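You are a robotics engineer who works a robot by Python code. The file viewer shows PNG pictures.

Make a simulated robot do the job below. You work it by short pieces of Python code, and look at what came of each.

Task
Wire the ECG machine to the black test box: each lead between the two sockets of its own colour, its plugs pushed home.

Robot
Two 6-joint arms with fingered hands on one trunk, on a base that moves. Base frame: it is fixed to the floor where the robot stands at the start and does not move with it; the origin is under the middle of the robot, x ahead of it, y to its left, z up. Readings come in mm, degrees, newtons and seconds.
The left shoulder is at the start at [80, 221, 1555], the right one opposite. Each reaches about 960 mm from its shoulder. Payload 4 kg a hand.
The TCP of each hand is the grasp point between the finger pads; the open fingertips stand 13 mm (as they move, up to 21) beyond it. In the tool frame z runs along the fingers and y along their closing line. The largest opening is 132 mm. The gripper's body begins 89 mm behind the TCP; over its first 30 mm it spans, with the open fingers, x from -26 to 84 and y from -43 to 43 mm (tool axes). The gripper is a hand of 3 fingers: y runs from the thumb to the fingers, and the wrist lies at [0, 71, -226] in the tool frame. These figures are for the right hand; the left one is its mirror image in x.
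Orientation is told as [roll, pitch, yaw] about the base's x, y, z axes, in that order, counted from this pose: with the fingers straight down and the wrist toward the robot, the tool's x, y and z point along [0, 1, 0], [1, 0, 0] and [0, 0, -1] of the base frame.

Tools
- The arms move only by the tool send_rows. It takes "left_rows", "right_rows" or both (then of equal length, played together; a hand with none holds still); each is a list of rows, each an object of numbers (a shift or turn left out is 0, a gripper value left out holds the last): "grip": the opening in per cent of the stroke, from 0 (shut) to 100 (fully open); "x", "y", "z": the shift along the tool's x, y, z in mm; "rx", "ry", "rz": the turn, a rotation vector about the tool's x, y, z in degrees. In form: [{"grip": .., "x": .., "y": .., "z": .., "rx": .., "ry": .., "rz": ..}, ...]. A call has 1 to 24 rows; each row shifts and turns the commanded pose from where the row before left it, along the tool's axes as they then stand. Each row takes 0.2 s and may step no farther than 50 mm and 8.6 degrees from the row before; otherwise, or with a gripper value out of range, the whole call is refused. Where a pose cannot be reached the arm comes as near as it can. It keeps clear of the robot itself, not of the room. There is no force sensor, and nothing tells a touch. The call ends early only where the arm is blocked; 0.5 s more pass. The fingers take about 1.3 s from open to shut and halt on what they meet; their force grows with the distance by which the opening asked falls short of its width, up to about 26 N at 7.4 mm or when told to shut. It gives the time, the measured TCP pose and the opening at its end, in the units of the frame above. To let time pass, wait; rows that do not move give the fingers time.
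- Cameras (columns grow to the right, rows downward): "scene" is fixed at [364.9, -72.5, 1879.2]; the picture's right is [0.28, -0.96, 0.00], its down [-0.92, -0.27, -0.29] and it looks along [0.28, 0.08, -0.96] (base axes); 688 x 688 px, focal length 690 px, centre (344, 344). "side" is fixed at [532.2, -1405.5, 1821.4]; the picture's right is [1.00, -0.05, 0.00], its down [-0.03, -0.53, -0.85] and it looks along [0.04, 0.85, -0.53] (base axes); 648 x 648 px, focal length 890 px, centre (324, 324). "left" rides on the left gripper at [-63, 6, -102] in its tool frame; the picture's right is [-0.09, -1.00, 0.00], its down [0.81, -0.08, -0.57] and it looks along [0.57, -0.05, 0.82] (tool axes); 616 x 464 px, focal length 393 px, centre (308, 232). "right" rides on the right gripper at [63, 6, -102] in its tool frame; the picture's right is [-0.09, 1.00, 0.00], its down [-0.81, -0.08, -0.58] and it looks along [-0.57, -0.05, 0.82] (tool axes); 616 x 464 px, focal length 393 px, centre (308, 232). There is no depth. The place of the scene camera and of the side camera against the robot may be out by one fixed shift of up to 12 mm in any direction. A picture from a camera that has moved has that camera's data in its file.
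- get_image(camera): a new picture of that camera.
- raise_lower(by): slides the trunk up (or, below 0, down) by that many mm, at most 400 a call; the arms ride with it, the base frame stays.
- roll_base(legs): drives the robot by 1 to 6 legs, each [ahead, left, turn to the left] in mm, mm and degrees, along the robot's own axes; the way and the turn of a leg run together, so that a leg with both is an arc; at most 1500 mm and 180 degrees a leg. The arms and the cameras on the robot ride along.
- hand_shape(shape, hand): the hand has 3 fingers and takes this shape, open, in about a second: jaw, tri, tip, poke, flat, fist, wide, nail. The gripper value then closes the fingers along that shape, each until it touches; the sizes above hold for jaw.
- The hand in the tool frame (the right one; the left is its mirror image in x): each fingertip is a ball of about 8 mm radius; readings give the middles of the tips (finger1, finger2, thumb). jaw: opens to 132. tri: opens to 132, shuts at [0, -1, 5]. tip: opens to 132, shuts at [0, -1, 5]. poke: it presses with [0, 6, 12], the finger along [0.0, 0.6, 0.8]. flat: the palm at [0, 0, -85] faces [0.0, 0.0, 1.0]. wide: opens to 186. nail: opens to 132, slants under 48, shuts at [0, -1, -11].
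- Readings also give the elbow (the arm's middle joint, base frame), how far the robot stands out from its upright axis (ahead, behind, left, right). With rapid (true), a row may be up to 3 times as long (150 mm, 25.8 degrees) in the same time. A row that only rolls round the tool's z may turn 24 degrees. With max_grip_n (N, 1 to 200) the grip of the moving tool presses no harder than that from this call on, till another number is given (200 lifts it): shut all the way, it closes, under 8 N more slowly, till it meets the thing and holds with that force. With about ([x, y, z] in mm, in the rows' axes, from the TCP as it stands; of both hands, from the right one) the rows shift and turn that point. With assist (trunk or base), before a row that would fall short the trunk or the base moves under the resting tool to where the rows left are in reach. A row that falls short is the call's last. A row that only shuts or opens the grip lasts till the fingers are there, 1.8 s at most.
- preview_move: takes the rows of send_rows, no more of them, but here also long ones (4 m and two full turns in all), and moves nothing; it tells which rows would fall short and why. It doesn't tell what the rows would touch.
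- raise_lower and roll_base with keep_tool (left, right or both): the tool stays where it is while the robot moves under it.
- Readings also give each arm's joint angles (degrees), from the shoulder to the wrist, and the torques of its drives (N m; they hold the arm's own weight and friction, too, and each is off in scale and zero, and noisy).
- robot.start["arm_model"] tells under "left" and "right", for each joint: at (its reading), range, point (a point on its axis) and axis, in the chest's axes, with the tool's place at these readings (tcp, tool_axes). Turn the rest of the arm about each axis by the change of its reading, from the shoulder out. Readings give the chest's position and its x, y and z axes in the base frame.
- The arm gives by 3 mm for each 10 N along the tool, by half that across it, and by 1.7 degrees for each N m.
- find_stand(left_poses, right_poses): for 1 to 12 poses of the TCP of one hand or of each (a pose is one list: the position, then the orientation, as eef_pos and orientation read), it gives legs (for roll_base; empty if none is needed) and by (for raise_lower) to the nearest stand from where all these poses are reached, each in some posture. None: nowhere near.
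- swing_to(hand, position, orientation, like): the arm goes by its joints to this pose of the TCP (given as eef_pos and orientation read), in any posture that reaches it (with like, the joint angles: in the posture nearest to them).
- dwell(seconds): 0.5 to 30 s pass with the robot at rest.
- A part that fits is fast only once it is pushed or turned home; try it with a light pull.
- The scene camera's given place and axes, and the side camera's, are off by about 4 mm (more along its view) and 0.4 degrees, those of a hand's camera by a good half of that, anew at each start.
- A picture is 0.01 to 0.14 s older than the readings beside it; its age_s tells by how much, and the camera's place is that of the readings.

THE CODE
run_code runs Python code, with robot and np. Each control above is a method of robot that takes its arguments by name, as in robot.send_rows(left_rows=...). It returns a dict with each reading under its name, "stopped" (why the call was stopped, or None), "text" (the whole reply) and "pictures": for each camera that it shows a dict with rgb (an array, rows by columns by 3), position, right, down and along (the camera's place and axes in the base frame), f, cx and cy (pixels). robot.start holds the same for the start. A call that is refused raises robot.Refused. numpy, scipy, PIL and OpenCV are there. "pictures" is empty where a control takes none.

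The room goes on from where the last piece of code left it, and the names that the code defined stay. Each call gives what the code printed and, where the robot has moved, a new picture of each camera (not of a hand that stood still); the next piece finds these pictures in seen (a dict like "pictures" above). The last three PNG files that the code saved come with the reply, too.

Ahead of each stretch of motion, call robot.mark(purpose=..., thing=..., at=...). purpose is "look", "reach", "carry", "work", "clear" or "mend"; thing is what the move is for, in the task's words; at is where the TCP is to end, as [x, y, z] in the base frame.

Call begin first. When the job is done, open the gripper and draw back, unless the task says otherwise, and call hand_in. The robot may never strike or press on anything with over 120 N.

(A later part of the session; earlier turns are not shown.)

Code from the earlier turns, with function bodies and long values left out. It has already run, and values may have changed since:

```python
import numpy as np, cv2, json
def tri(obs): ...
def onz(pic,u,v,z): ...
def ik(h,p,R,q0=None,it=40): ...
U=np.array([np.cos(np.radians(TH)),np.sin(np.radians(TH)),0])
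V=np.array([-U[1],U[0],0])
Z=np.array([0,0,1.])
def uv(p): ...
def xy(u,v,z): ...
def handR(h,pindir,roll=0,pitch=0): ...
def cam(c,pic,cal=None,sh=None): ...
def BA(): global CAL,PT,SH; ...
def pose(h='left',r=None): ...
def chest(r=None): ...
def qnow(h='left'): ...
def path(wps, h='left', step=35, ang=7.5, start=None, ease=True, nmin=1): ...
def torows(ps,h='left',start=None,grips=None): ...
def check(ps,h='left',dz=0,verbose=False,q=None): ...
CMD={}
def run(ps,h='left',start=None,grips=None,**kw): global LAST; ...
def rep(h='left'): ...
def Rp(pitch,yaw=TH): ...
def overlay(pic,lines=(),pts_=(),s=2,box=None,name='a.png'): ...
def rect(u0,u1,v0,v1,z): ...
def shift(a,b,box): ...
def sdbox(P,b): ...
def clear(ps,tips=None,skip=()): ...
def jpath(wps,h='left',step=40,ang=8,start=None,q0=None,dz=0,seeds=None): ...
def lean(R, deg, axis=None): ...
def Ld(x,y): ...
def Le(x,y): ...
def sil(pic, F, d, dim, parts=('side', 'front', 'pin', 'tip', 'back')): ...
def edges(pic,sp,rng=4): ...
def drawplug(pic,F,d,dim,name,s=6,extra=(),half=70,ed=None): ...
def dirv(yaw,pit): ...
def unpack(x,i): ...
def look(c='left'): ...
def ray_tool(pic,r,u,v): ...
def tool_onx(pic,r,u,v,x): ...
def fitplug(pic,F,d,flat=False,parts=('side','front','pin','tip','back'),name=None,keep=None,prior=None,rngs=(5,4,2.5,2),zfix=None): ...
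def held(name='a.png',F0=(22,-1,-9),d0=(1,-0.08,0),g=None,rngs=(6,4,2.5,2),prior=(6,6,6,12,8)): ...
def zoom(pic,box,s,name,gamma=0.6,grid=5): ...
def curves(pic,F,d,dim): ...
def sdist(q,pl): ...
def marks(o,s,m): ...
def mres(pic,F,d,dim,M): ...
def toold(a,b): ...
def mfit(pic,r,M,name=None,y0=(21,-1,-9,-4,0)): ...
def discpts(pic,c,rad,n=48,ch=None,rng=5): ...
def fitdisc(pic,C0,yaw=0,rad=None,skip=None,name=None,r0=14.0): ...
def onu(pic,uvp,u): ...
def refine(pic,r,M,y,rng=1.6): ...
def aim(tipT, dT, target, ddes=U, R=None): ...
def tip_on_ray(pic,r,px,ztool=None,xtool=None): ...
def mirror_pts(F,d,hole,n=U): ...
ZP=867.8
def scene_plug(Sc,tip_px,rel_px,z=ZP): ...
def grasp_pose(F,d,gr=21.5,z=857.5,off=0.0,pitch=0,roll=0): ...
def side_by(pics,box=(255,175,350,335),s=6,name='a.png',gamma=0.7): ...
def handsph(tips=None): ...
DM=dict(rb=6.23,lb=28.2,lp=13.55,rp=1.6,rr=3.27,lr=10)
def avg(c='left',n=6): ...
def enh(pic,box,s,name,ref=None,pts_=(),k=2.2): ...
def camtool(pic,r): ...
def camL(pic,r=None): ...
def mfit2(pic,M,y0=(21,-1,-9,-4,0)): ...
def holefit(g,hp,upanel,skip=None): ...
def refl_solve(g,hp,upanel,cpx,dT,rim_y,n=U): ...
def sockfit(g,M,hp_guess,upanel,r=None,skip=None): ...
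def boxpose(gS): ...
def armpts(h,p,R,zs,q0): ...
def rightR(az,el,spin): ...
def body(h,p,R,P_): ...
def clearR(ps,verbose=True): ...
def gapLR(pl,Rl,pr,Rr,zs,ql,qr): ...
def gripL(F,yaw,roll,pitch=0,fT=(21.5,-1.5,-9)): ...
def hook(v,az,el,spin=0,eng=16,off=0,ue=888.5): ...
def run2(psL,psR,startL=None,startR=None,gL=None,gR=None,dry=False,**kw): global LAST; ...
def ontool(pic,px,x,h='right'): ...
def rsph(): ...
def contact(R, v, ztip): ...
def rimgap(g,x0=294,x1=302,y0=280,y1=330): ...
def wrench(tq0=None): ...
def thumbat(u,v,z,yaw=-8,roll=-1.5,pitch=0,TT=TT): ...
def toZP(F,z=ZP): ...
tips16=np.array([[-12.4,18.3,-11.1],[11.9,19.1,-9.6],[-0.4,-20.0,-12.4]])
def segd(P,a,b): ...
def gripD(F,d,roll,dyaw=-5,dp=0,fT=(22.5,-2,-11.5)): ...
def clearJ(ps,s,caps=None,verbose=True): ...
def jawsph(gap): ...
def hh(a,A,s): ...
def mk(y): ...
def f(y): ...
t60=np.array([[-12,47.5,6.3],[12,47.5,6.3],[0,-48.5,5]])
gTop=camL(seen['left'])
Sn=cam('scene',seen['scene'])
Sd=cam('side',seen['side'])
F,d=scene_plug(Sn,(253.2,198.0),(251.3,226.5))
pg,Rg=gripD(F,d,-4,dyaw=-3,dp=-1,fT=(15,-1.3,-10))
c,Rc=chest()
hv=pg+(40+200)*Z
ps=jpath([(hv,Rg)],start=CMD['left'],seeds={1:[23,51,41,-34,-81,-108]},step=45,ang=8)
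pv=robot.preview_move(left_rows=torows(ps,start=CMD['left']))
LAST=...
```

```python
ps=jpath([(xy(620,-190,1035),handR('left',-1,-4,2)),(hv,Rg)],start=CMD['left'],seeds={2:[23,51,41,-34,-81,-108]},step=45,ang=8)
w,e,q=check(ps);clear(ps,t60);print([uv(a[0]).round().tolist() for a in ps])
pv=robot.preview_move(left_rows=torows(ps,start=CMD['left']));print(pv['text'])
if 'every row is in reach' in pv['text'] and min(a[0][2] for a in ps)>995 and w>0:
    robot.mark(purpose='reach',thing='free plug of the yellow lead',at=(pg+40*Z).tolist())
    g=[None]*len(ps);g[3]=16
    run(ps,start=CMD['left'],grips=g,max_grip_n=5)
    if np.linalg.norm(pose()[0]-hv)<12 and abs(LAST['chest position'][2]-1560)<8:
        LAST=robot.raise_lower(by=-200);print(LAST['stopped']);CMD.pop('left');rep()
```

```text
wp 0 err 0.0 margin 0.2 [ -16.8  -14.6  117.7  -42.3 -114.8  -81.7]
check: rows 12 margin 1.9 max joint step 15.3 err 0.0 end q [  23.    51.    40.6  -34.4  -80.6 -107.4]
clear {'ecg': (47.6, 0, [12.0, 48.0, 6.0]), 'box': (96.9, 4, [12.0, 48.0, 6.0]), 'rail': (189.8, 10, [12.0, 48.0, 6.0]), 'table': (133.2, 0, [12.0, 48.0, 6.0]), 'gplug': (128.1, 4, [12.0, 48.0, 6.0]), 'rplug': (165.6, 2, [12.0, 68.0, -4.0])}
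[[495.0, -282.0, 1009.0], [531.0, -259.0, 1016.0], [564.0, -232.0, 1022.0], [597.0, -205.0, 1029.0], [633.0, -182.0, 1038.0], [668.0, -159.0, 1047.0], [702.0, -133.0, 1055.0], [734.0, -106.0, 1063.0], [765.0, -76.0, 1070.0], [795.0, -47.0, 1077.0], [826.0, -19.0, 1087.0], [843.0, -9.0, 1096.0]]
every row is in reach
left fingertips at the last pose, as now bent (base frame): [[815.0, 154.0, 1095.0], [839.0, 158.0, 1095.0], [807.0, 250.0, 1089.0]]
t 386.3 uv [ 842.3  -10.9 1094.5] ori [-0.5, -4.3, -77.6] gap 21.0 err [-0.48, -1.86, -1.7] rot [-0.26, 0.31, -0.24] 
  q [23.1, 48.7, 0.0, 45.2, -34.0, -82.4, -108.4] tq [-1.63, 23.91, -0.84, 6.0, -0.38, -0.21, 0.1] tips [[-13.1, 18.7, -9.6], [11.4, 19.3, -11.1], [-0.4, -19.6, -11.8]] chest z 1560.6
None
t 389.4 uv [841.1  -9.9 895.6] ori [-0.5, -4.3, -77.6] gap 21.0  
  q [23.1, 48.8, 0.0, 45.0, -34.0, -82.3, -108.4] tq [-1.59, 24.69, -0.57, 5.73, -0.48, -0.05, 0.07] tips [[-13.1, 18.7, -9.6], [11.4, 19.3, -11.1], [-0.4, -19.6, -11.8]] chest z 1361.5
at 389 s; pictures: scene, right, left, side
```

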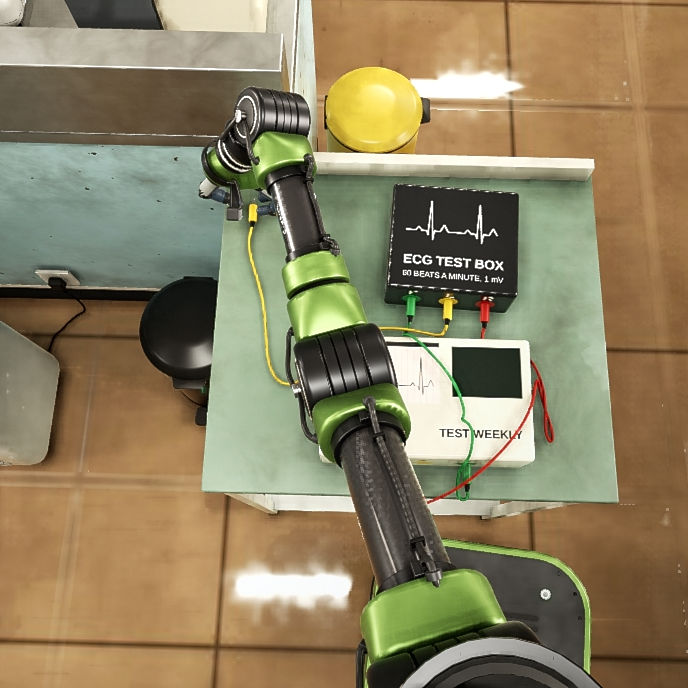

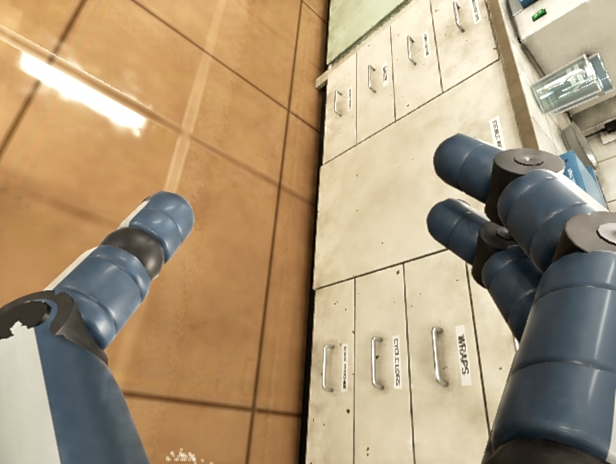

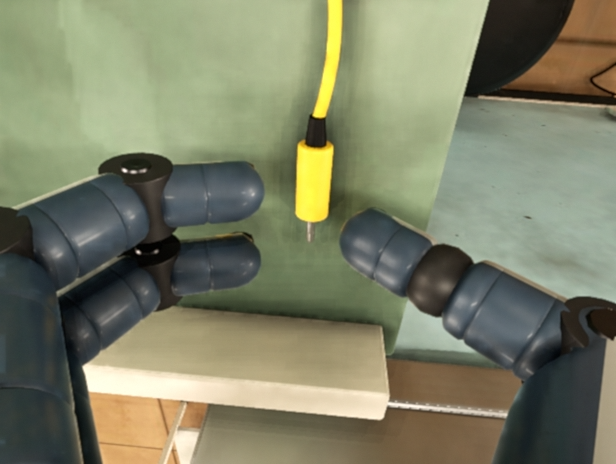

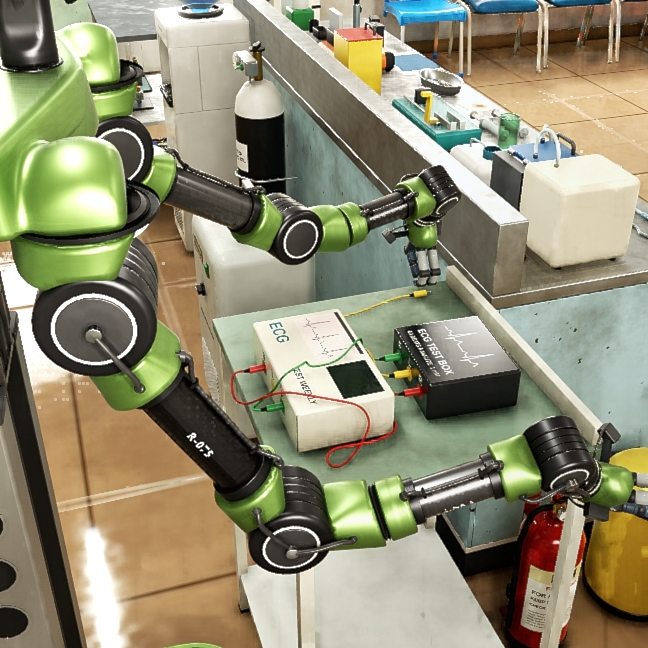

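```python
gY0=seen['left'];Lc=camL(gY0);Sd1=cam('side',seen['side']);Sn1=cam('scene',seen['scene'])
t_=onz(Lc,310.5,242,ZP);r_=onz(Lc,317.5,117,ZP);d0=(t_-r_)/np.linalg.norm(t_-r_);print(uv(t_),uv(r_),np.linalg.norm(t_-r_))
F,d=fitplug(Lc,(t_+r_)/2+12.2*d0,d0,flat=True,zfix=ZP,name='a.png')
yw=np.degrees(np.arctan2(d@V,d@U));d=dirv(yw,0);F[2]=ZP
pg,Rg=gripD(F,d,-4,dyaw=-3,dp=-1,fT=(15.5,-1.3,-10));pg[2]=856.0;print(uv(pg))
ps=path([(pg+16*Z,Rg),(pg,Rg)],step=9,ang=5);w,e,q=check(ps);clear(ps,tips16)
if e<1 and abs(yw)<6 and np.linalg.norm(F-xy(858,-7.7,ZP))<6:
    robot.mark(purpose='reach',thing='free plug of the yellow lead',at=pg.tolist())
    run(ps)
    ga=avg('left',3);ga['rgb']=ga['rgb'].astype(np.uint8);zoom(ga,(265,165,340,315),8,'b.png',gamma=0.9)
```

```text
[872.5  -6.9 867.8] [821.7  -7.6 867.8] 50.7905444356319
plug [856.8  -7.4 870.9   0.2  -4.2] rms 2.86
[841.1  -8.7 856. ]
check: rows 6 margin 29.1 max joint step 3.6 err 0.0 end q [  23.2   52.4   31.1  -35.4  -73.7 -103. ]
clear {'ecg': (180.8, 5, [-68.0, 6.0, -106.0]), 'box': (147.6, 0, [12.0, 54.0, -47.0]), 'rail': (58.3, 5, [12.0, 54.0, -47.0]), 'table': (-2.6, 5, [12.0, 19.0, -10.0]), 'gplug': (217.2, 4, [-12.0, 54.0, -47.0]), 'rplug': (314.9, 5, [0.0, 71.0, -226.0])}
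t 391.0 uv [843.1  -9.3 859.1] ori [-0.9, -3.8, -78.2] gap 21.1 err [1.99, -0.62, 3.1] rot [0.25, -0.12, 0.1] 
  q [23.1, 51.0, 0.0, 34.4, -35.3, -75.1, -103.9] tq [-1.57, 22.03, -0.62, 4.34, 0.01, -0.16, 0.09] tips [[-13.1, 18.7, -9.6], [11.4, 19.3, -11.1], [0.8, -18.5, -13.3]] chest z 1361.2
at 391 s; pictures: scene, left, side, a.png, b.png
```

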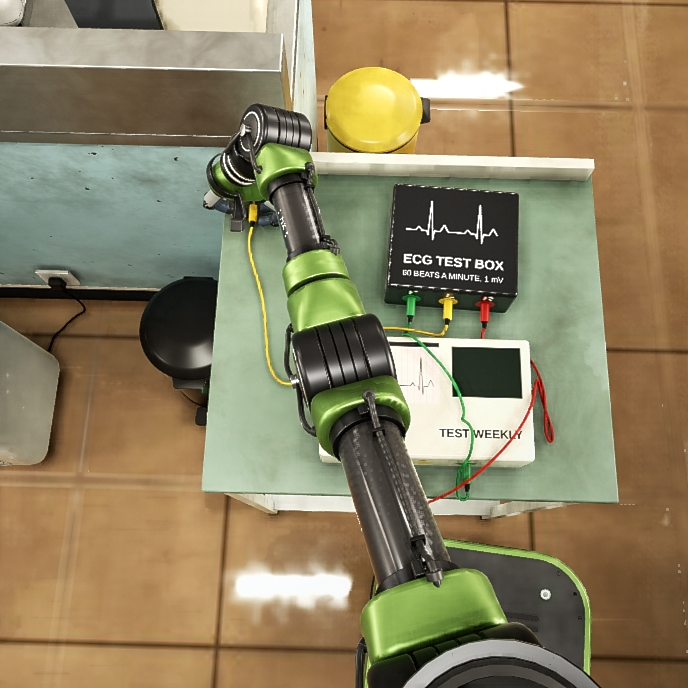

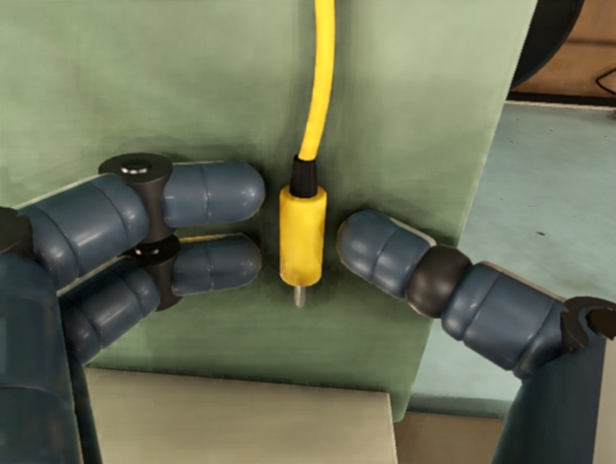

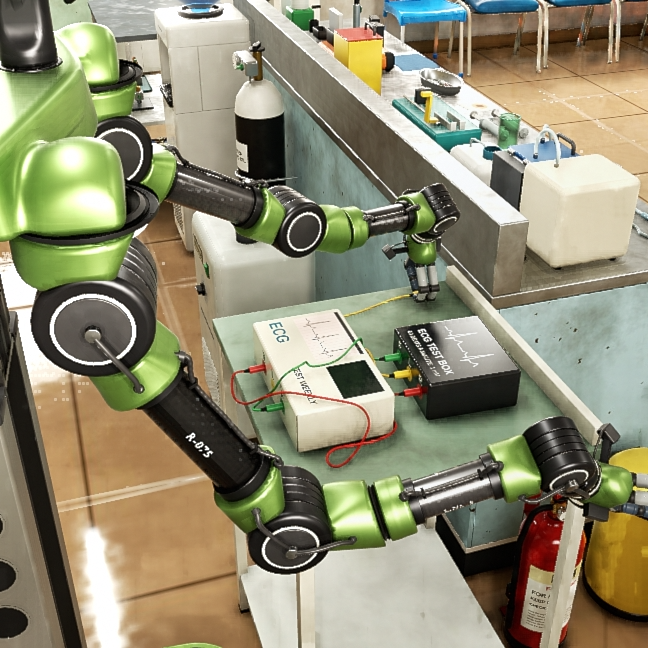

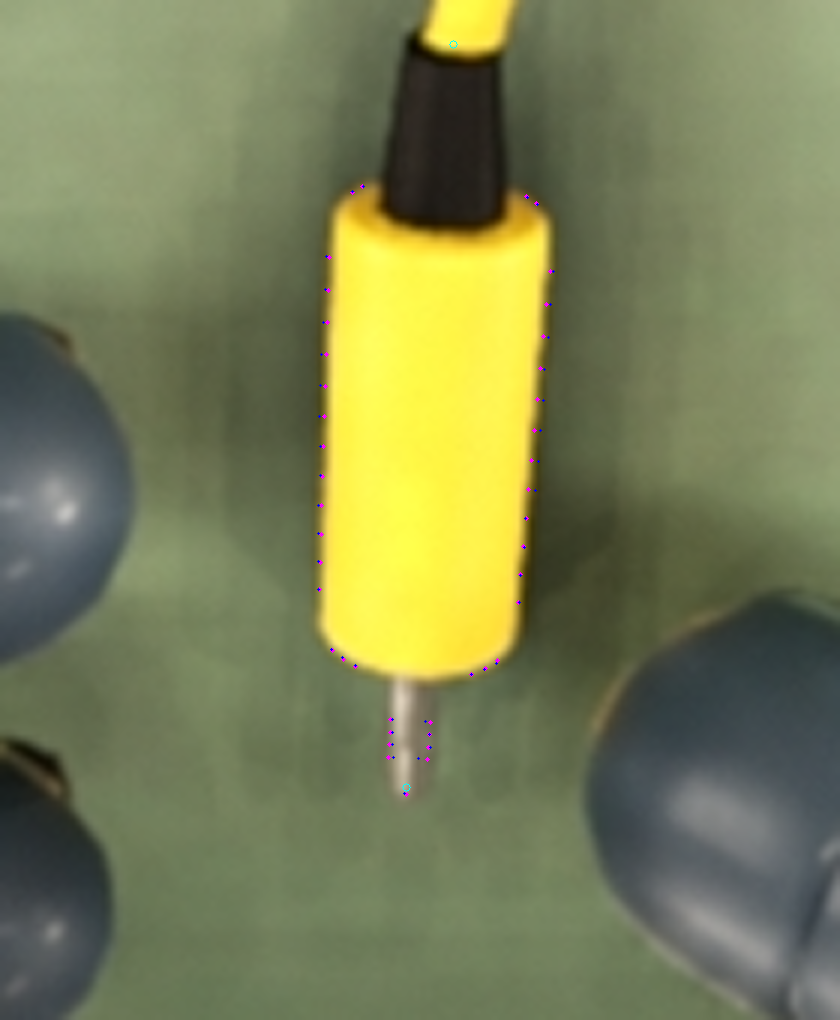

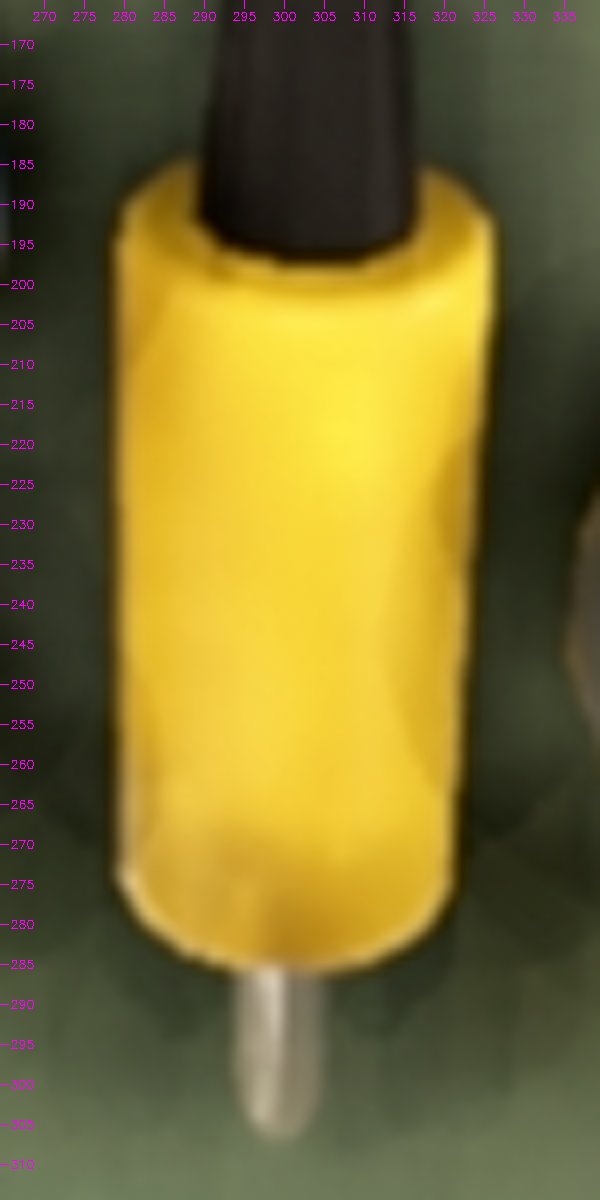

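```python
pc,Rc_=CMD['left'];X=Rc_[:,0]
robot.mark(purpose='reach',thing='free plug of the yellow lead',at=(pc+2.4*X).tolist())
run([(pc+1.2*X+2.5*Z,Rc_),(pc+2.4*X+2.5*Z,Rc_),(pc+2.4*X-0.3*Z,Rc_)],start=CMD['left'])
g0=look();s0=shift(ga,g0,(272,178,332,315));print('shift',s0)
if -7.5<s0[0][1]<-3.0:
    LAST=robot.send_rows(left_rows=[{'grip':0}],max_grip_n=5);rep()
    g1=look()
    if LAST['left_finger_gap']>=8.8:
        pc,Rc_=CMD['left']
        robot.mark(purpose='carry',thing='free plug of the yellow lead',at=(pc+22*Z).tolist())
        run([(pc+3*Z,Rc_),(pc+7*Z,Rc_),(pc+13*Z,Rc_),(pc+22*Z,Rc_)],start=CMD['left'],max_grip_n=9)
    g2=look()
else: g1=g2=g0
side_by([g0,g1,g2],box=(255,150,350,320),s=4,name='a.png',gamma=0.9)
```

```text
t 392.0 uv [845.4  -9.3 859.6] ori [-0.7, -3.6, -78.0] gap 20.7 err [1.87, -0.48, 3.93] rot [0.45, 0.1, -0.1] 
  q [23.0, 51.9, 0.0, 32.7, -35.7, -74.4, -103.3] tq [-1.9, 20.46, -0.88, 3.65, 0.19, 0.29, 0.2] tips [[-13.1, 18.7, -9.6], [11.4, 19.3, -11.1], [-0.1, -19.3, -12.2]] chest z 1362.0
shift ([-0.20000000298023224, -6.199999809265137], 0.99)
t 393.1 uv [845.5  -8.8 858.5] ori [-0.9, -3.6, -78.3] gap 10.3 err [2.0, 0.0, 2.83] rot [0.45, -0.12, 0.2] 
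  q [23.0, 52.0, 0.0, 32.3, -35.6, -74.2, -103.2] tq [-2.18, 21.01, -0.66, 4.07, 0.41, -0.35, 0.0] tips [[-11.9, 12.1, -11.1], [12.2, 11.9, -11.0], [0.2, -12.8, -12.9]] chest z 1361.7
t 395.1 uv [844.1  -8.6 878.8] ori [-0.9, -3.9, -78.1] gap 8.7 err [0.6, 0.16, 1.13] rot [0.15, -0.11, 0.01] 
  q [23.0, 50.1, 0.0, 39.8, -34.6, -78.8, -106.6] tq [-0.79, 24.8, -0.69, 5.67, -0.35, -0.14, -0.02] tips [[-11.9, 12.1, -11.1], [12.2, 11.9, -11.0], [-0.6, -11.6, -13.1]] chest z 1361.8
at 395 s; pictures: scene, left, side, a.png
```

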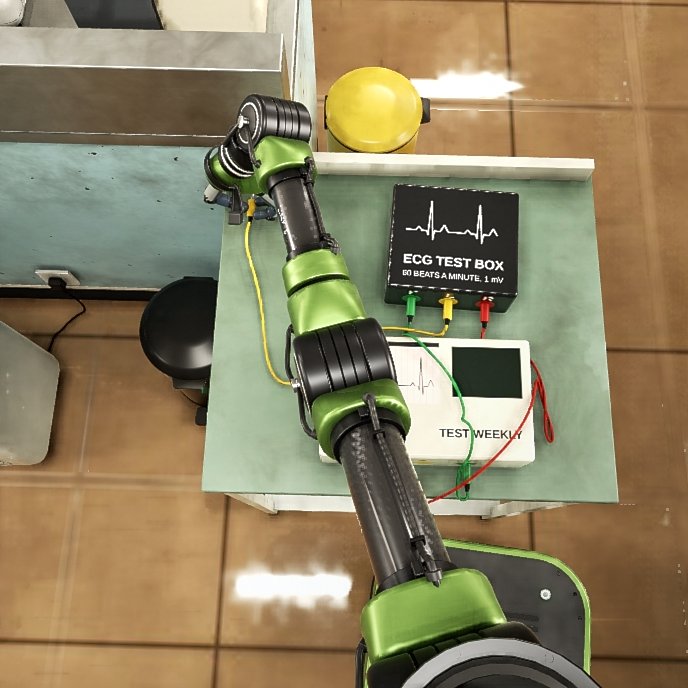

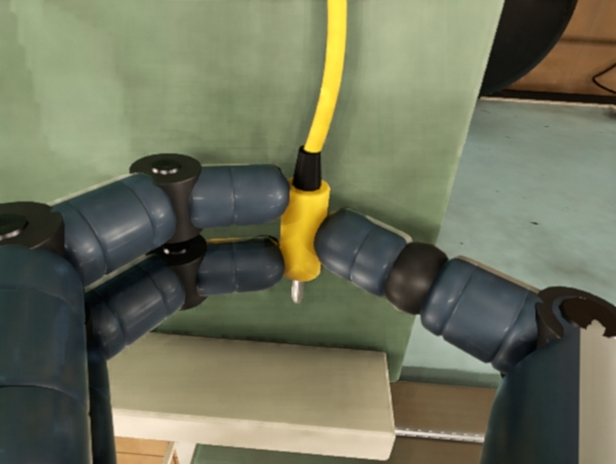

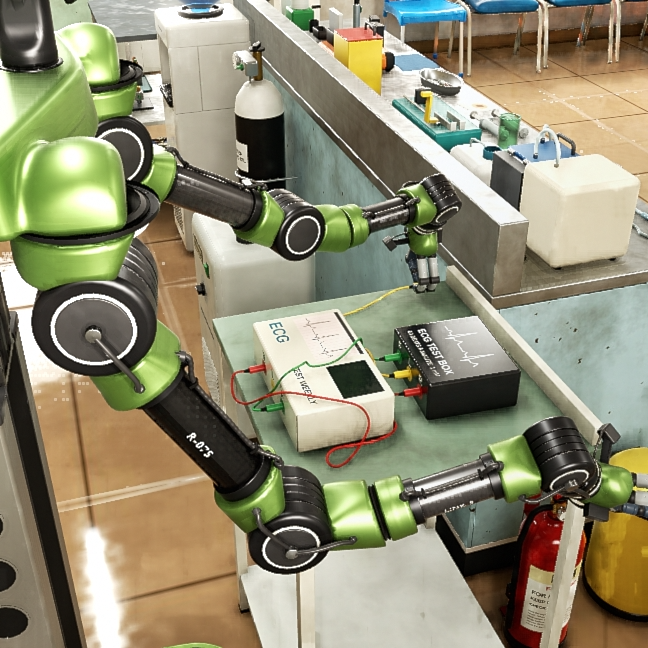

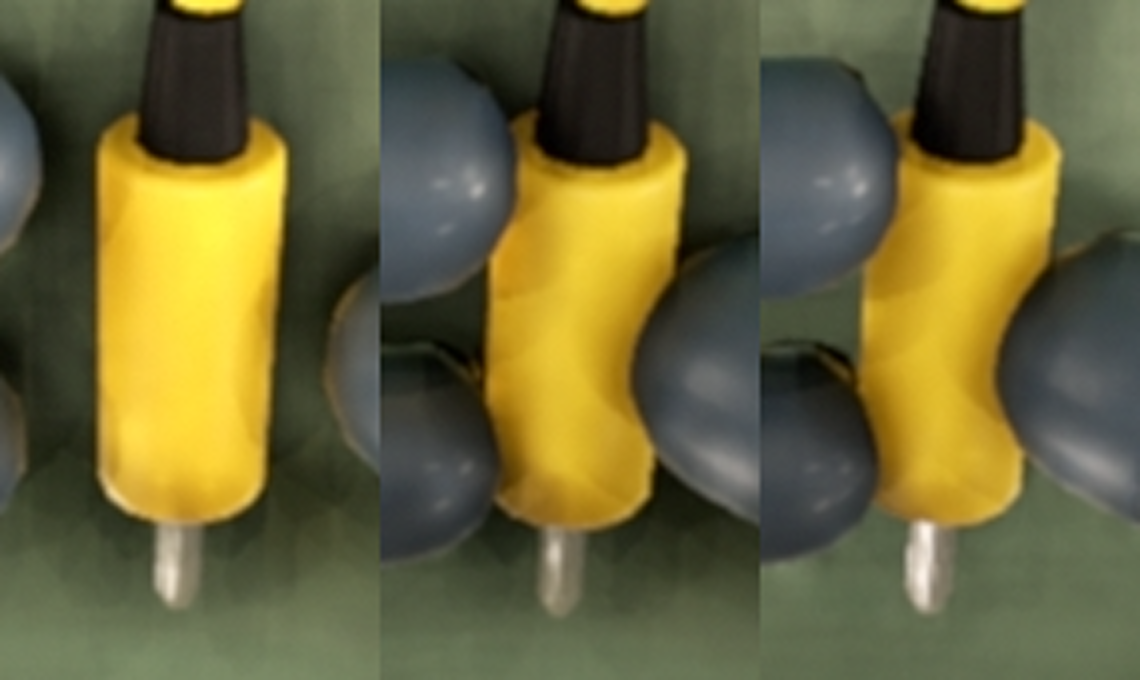

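```python
DM['rb']=6.33
M=marks((255,150),4,{'L':[(863-760,290),(862-760,330)],'R':[(1061-760,170),(1055-760,230),(1024-760,470),(1022-760,490)],'front':[(885-760,505),(905-760,519),(965-760,526),(995-760,515)],'back':[(1035-760,123),(1053-760,140),(903-760,115)],'rel':[(935-760,152),(968-760,161),(1000-760,157)],'pL':[(906-760,545),(905-760,580)],'pR':[(953-760,545),(950-760,580)],'tip':[(926-760,615)]})
yY,cpx=mfit2(g2,M,(15,-1,-9,-4,0));gYlift=g2
pts=[(252,226),(249,240),(255,270),(263,310),(265,345),(272,372),(285,384),(300,380),(312,362),(322,350),(345,335),(375,327),(410,330),(435,335),(445,330),(448,320)]
P=np.array([onz(Sn,*a,864) for a in pts]);L=np.r_[0,np.cumsum(np.linalg.norm(np.diff(P,axis=0),axis=1))]
for a,l in zip(P,L): print(uv(a).round(),round(l))
pc,Rc_=CMD['left']
psA=path([(xy(800,-15,905),Rc_),(xy(715,-40,920),Rc_)],start=CMD['left'],step=32);w,e,q=check(psA);clear(psA,tips16)
dT=toold(yY[3],yY[4]);cT=yY[:3]+11.95*dT
HY=xy(453.5,-277.3,901)
pa,Ra=aim(cT,dT,HY-14*U+1*Z,U,handR('left',-5,-9,0));print(uv(pa))
W=[(xy(570,-125,1075),handR('left',-4,-8,0)),(xy(440,-225,1010),handR('left',-4,-9,0)),(xy(412,-268,950),Ra),(pa,Ra)]
psB=path(W,start=(psA[-1][0]+200*Z,Rc_),step=35)
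check(psB,dz=200,q=q,verbose=True);clear(psB,tips16)
```

```text
front(tool) yaw pitchdown [15.6 -1.  -8.5 -0.6 -3.1] rms 0.52 | pin centre uv [871.8  -8.2 887.4] px [296.3 298.3] dir yaw -2.0 up 2.1
[823.  -8. 864.] 0
[799.  -5. 864.] 25
[748. -18. 864.] 77
[682. -35. 864.] 145
[626. -42. 864.] 201
[584. -55. 864.] 245
[567. -76. 864.] 272
[573. -98. 864.] 296
[ 602. -114.  864.] 328
[ 621. -129.  864.] 352
[ 646. -163.  864.] 395
[ 660. -208.  864.] 442
[ 657. -262.  864.] 496
[ 650. -300.  864.] 535
[ 659. -315.  864.] 552
[ 675. -320.  864.] 569
check: rows 6 margin 15.8 max joint step 13.0 err 0.0 end q [  23.8   26.1   88.6  -34.1  -99.2 -121.2]
clear {'ecg': (80.7, 5, [-12.0, 54.0, -47.0]), 'box': (120.3, 5, [12.0, 54.0, -47.0]), 'rail': (68.3, 0, [12.0, 40.0, -20.0]), 'table': (27.9, 0, [12.0, 19.0, -10.0]), 'gplug': (167.6, 5, [12.0, 54.0, -47.0]), 'rplug': (273.1, 5, [12.0, 54.0, -47.0])}
[ 411.5 -279.4  894.6]
[ 699.8  -47.8 1116.4] [  23.7   23.5   92.2  -33.8 -100.1 -121.6] 0.0 14.9
[ 669.9  -64.  1108.4] [  23.3   18.4   98.7  -33.3 -101.7 -122.1] 0.0 13.3
[ 640.5  -80.8 1099.7] [  22.8   13.3  104.6  -32.7 -102.7 -122.1] 0.0 12.3
[ 611.7  -98.1 1090.3] [  22.2    8.2  109.7  -32.1 -103.3 -121.6] 0.0 11.7
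[ 583.5 -116.  1080.2] [  21.2    3.1  114.3  -31.4 -103.5 -120.5] 0.0 11.5
[ 555.8 -134.5 1069.6] [  19.9   -2.   118.3  -31.1 -103.3 -118.8] 0.0 11.7
[ 528.1 -153.1 1059.4] [  17.9   -7.2  121.9  -31.3 -102.8 -116.3] 0.0 12.2
[ 500.9 -172.1 1048.6] [  15.5  -12.4  124.8  -31.4 -102.1 -113.1] 0.0 12.9
[ 474.9 -191.9 1036.2] [  12.3  -17.5  126.8  -31.5 -101.2 -108.8] 0.0 13.8
[ 451.4 -212.6 1020.8] [   8.1  -22.1  127.6  -31.5 -100.1 -103.3] 0.0 14.9
[ 432.6 -234.1 1000.9] [  2.7 -25.1 126.2 -31.5 -99.9 -96.2] 0.0 15.1
[ 418.3 -254.3  976.3] [  -2.8  -26.4  122.9  -31.1 -100.5  -88.6] 0.0 14.5
[ 411.9 -269.3  945.9] [ -6.8 -25.9 117.5 -30.1 -99.9 -82.2] 0.0 15.1
[ 411.6 -277.5  912. ] [ -9.  -25.  111.2 -29.4 -96.3 -77.6] 0.0 18.7
[ 411.5 -279.4  894.6] [ -9.4 -24.4 107.9 -29.2 -94.1 -75.9] 0.0 20.9
check: rows 15 margin 11.5 max joint step 7.6 err 0.0 end q [ -9.4 -24.4 107.9 -29.2 -94.1 -75.9]
clear {'ecg': (17.2, 14, [12.0, 54.0, -47.0]), 'box': (189.9, 4, [12.0, 19.0, -10.0]), 'rail': (297.8, 0, [12.0, 19.0, -10.0]), 'table': (34.3, 14, [-0.0, -20.0, -12.0]), 'gplug': (222.7, 14, [48.0, 0.0, -120.0]), 'rplug': (246.8, 14, [48.0, 0.0, -120.0])}
at 395 s; pictures: none, as the robot has not moved
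```

```python
robot.mark(purpose='carry',thing='free plug of the yellow lead',at=(pose()[0]+200*Z).tolist())
LAST=robot.raise_lower(by=200);print(LAST['stopped']);CMD.pop('left');rep()
gq=look();print(shift(gYlift,gq,(292,150,330,200)))
W=[(xy(725,-135,1075),handR('left',-4,-7,0)),(xy(610,-200,1062),handR('left',-4,-10,0)),(xy(485,-208,1030),handR('left',-4,-10,0)),(xy(432,-228,995),handR('left',-4,-10,0))]
ps=path(W,step=38);w,e,q=check(ps);clear(ps,tips16)
pv=robot.preview_move(left_rows=torows(ps));print(pv['text'])
if w>0.5 and 'every row is in reach' in pv['text'] and LAST['left_finger_gap']>6:
    robot.mark(purpose='carry',thing='free plug of the yellow lead',at=ps[-1][0].tolist())
    run(ps)
    g3=look();print(shift(gYlift,g3,(292,150,330,200)));side_by([gYlift,g3],box=(255,150,350,320),s=4,name='a.png',gamma=0.9)
```

```text
None
t 398.2 uv [ 845.2   -9.2 1077.5] ori [-1.0, -3.9, -78.1] gap 8.7  
  q [23.0, 50.0, 0.0, 39.9, -34.6, -78.9, -106.6] tq [-1.0, 24.23, -0.69, 6.15, -0.38, -0.22, 0.02] tips [[-11.9, 12.1, -11.1], [12.2, 11.9, -11.0], [-0.6, -11.6, -13.1]] chest z 1560.9
([0.11999999731779099, -0.1899999976158142], 0.957)
check: rows 15 margin 7.8 max joint step 12.9 err 0.0 end q [  5.4 -26.  126.1 -30.2 -97.  -98. ]
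clear {'ecg': (52.5, 14, [-0.0, -20.0, -12.0]), 'box': (135.1, 7, [12.0, 19.0, -10.0]), 'rail': (190.1, 0, [12.0, 19.0, -10.0]), 'table': (134.3, 14, [-0.0, -20.0, -12.0]), 'gplug': (173.4, 7, [12.0, 19.0, -10.0]), 'rplug': (222.5, 8, [12.0, 40.0, -20.0])}
every row is in reach
left fingertips at the last pose, as now bent (base frame): [[463.0, -124.0, 1008.0], [486.0, -118.0, 1008.0], [470.0, -98.0, 1006.0]]
t 402.4 uv [ 429.7 -229.4  995.2] ori [-0.2, -10.1, -79.6] gap 8.6 err [-2.26, -1.43, 0.2] rot [-0.1, -0.23, 0.2] 
  q [5.8, -26.4, 0.0, 126.4, -30.0, -96.7, -98.5] tq [-1.6, 1.3, -0.62, 5.8, -0.3, -0.19, 0.04] tips [[-11.9, 12.1, -11.1], [12.2, 11.9, -11.0], [-0.6, -11.6, -13.1]] chest z 1562.0
([0.7400000095367432, 0.7200000286102295], 0.952)
at 402 s; pictures: scene, right, left, side, a.png
```

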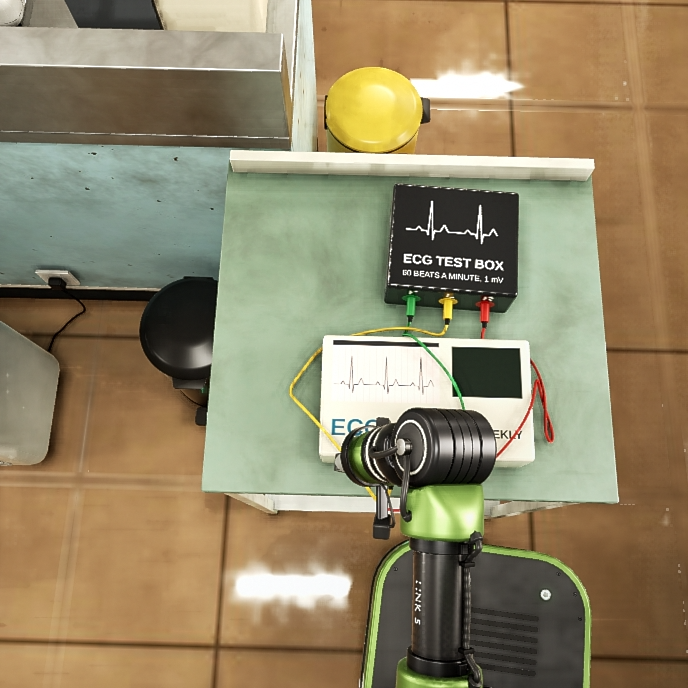

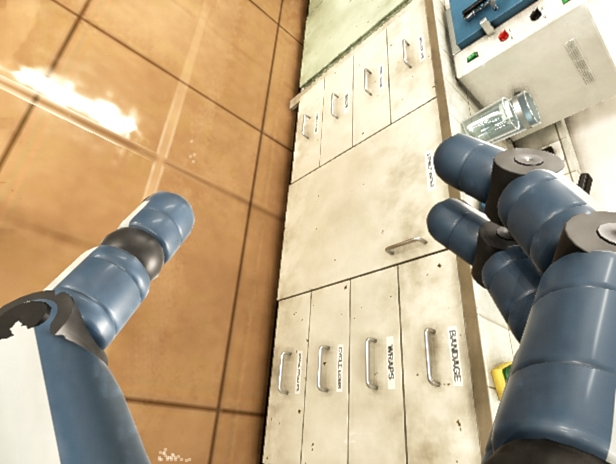

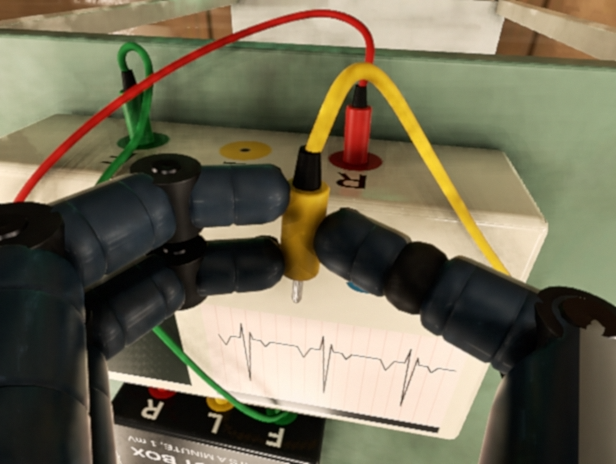

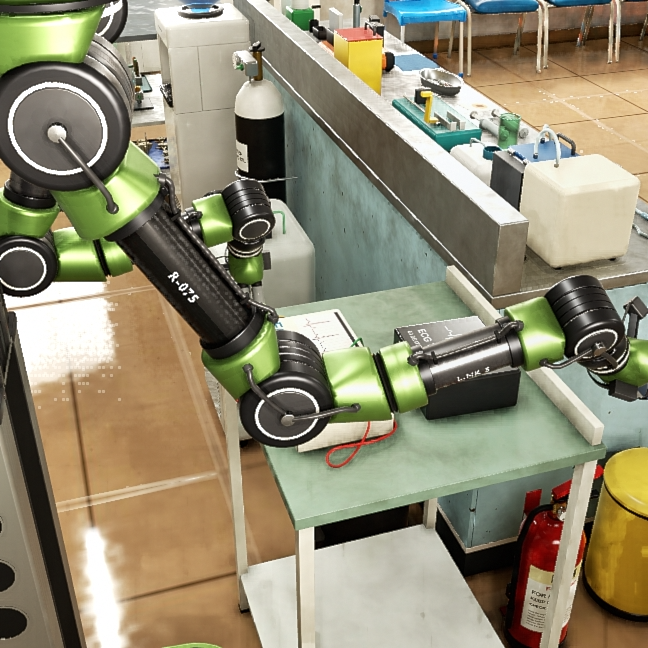

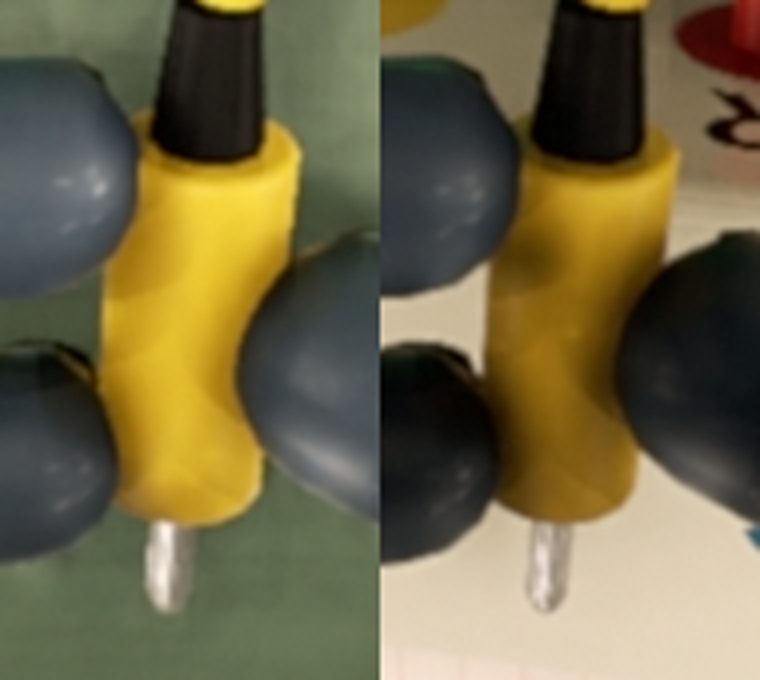

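```python
Lc=camL(seen['left']);print('Y',uv(onu(Lc,(246,150.5),453.5)),'R',uv(onu(Lc,(355.5,161),453.5)))
dT=toold(-0.8,-2.5);cT=yY[:3]+11.95*toold(yY[3],yY[4])
pa,Ra=aim(cT,dT,xy(453.5,-276.3,901)-13*U+0.5*Z,U,handR('left',-1,-9,0));print(uv(pa))
W=[(xy(413,-262,955),Ra),(xy(411,-274,920),Ra),(pa,Ra)]
ps=path(W,start=CMD['left'],step=20,ang=5)
w,e,q=check(ps);clear(ps,LAST['left_fingertips'])
pv=robot.preview_move(left_rows=torows(ps,start=CMD['left']));print(pv['text'])
if w>2 and 'every row is in reach' in pv['text']:
    robot.mark(purpose='carry',thing='free plug of the yellow lead',at=ps[-1][0].tolist())
    run(ps,start=CMD['left'])
    g4=look();enh(g4,(250,265,350,365),9,'a.png');side_by([gYlift,g4],box=(255,150,350,320),s=4,name='b.png',gamma=0.9)
```

```text
Y [ 453.5 -277.5  900.8] R [ 453.5 -217.9  901.2]
[ 412.6 -278.3  893.8]
check: rows 8 margin 15.7 max joint step 4.3 err 0.0 end q [ -9.1 -24.3 107.6 -29.4 -93.3 -75.9]
clear {'ecg': (16.3, 7, [12.0, 49.0, -47.0]), 'box': (219.7, 7, [48.0, 0.0, -120.0]), 'rail': (453.2, 7, [48.0, 0.0, -120.0]), 'table': (35.5, 7, [-1.0, -12.0, -13.0]), 'gplug': (222.7, 7, [48.0, 0.0, -120.0]), 'rplug': (247.2, 7, [48.0, 0.0, -120.0])}
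every row is in reach
left fingertips at the last pose, as now bent (base frame): [[458.0, -178.0, 907.0], [481.0, -171.0, 906.0], [464.0, -152.0, 905.0]]
t 404.7 uv [ 410.1 -278.9  892.9] ori [-2.7, -9.0, -76.3] gap 5.2 err [-2.48, -0.6, -0.91] rot [0.04, -0.34, 0.09] 
  q [-9.5, -25.2, 0.0, 108.3, -29.5, -93.4, -75.6] tq [-0.93, 0.84, -0.69, 5.37, -0.3, -0.29, 0.02] tips [[-12.2, 7.1, -11.7], [12.0, 8.7, -12.4], [-0.1, -9.7, -15.1]] chest z 1562.0
at 405 s; pictures: scene, left, side, a.png, b.png
```

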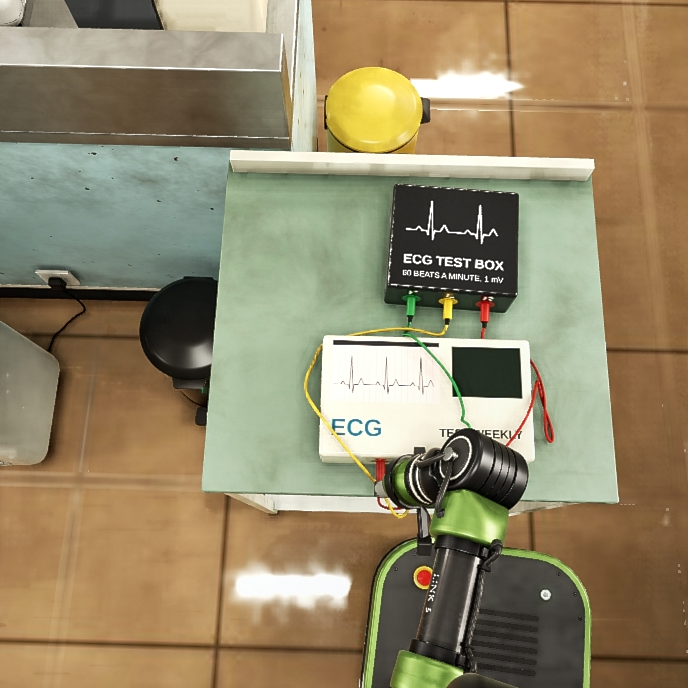

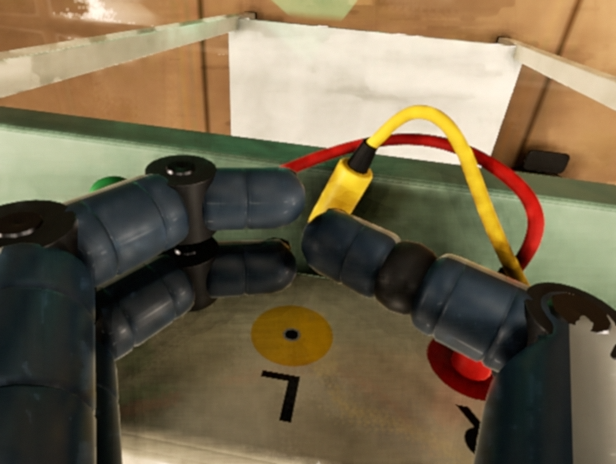

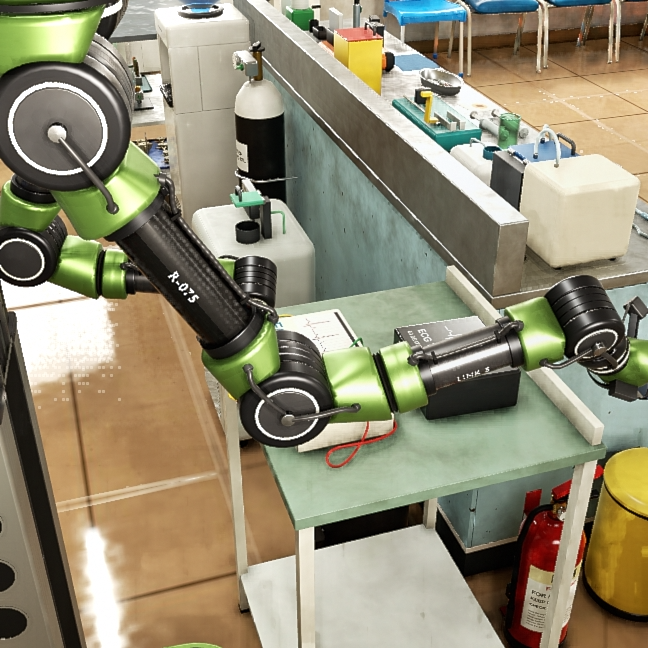

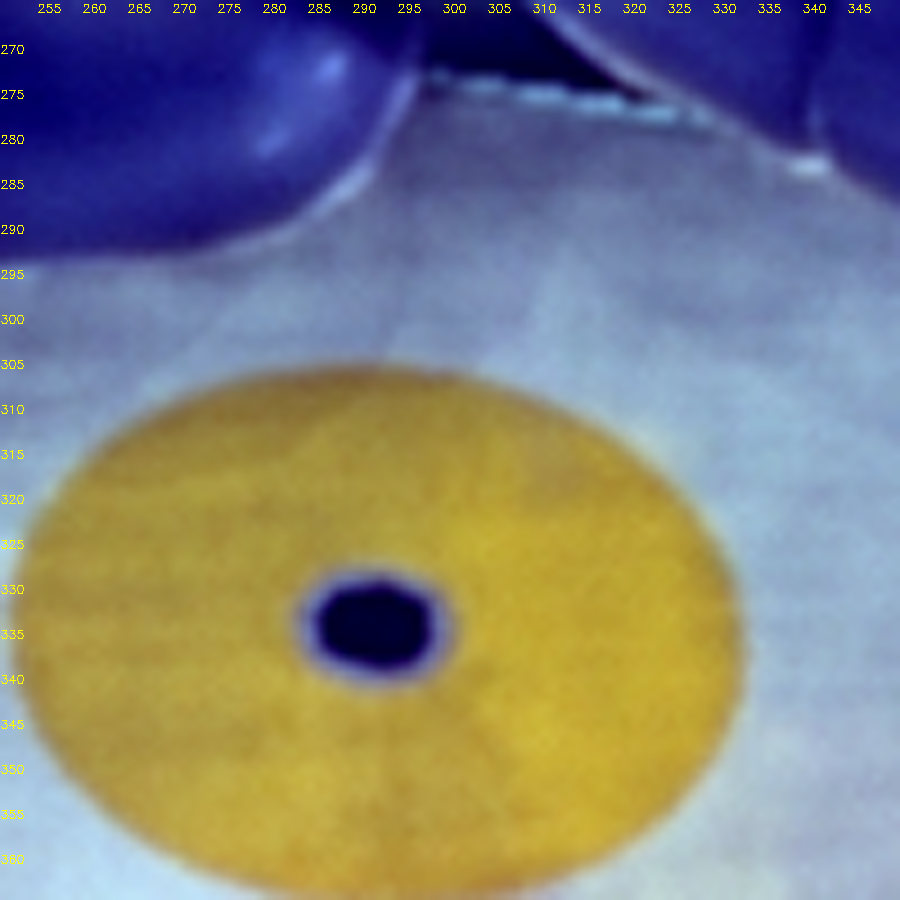

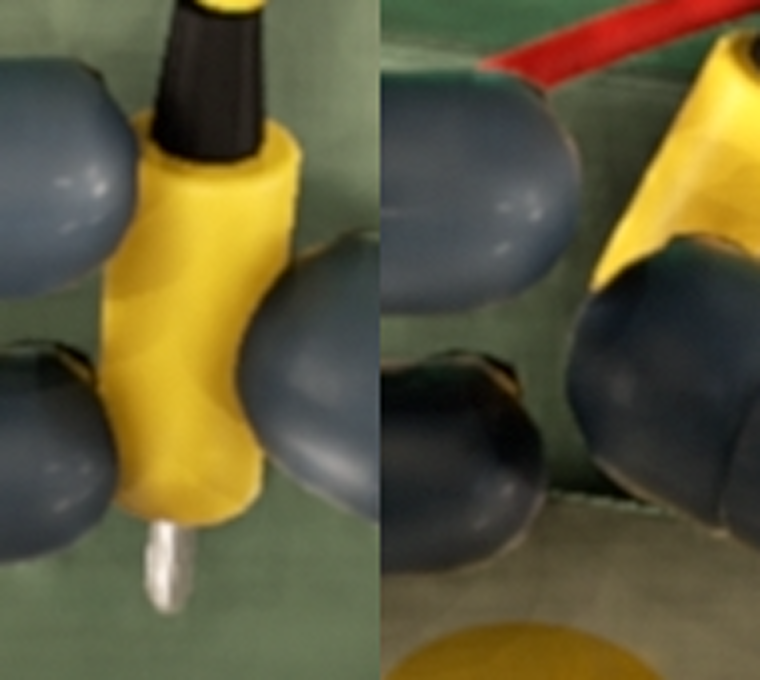

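```python
g5=look();Lc=camL(g5);Sn2=cam('scene',look('scene'))
zoom(g5,(260,80,580,400),3,'a.png',gamma=0.7,grid=20)
zoom(Sn2,(290,420,520,540),5,'b.png',gamma=0.9,grid=10)
print(shift(g4,g5,(310,130,400,215)))
for zz in(868,880,890,900):print(zz,uv(onz(Lc,371,146,zz)),uv(onz(Lc,353,172,zz)),uv(onz(Lc,325,215,zz)))
```

```text
([0.0, -0.009999999776482582], 1.0)
868 [ 396.3 -260.4  868. ] [ 406.2 -265.   868. ] [ 424.6 -272.8  868. ]
880 [ 392.2 -260.9  880. ] [ 401.2 -265.1  880. ] [ 417.8 -272.1  880. ]
890 [ 388.8 -261.3  890. ] [ 397.  -265.1  890. ] [ 412.2 -271.6  890. ]
900 [ 385.4 -261.7  900. ] [ 392.8 -265.1  900. ] [ 406.5 -271.   900. ]
at 405 s; pictures: a.png, b.png
```

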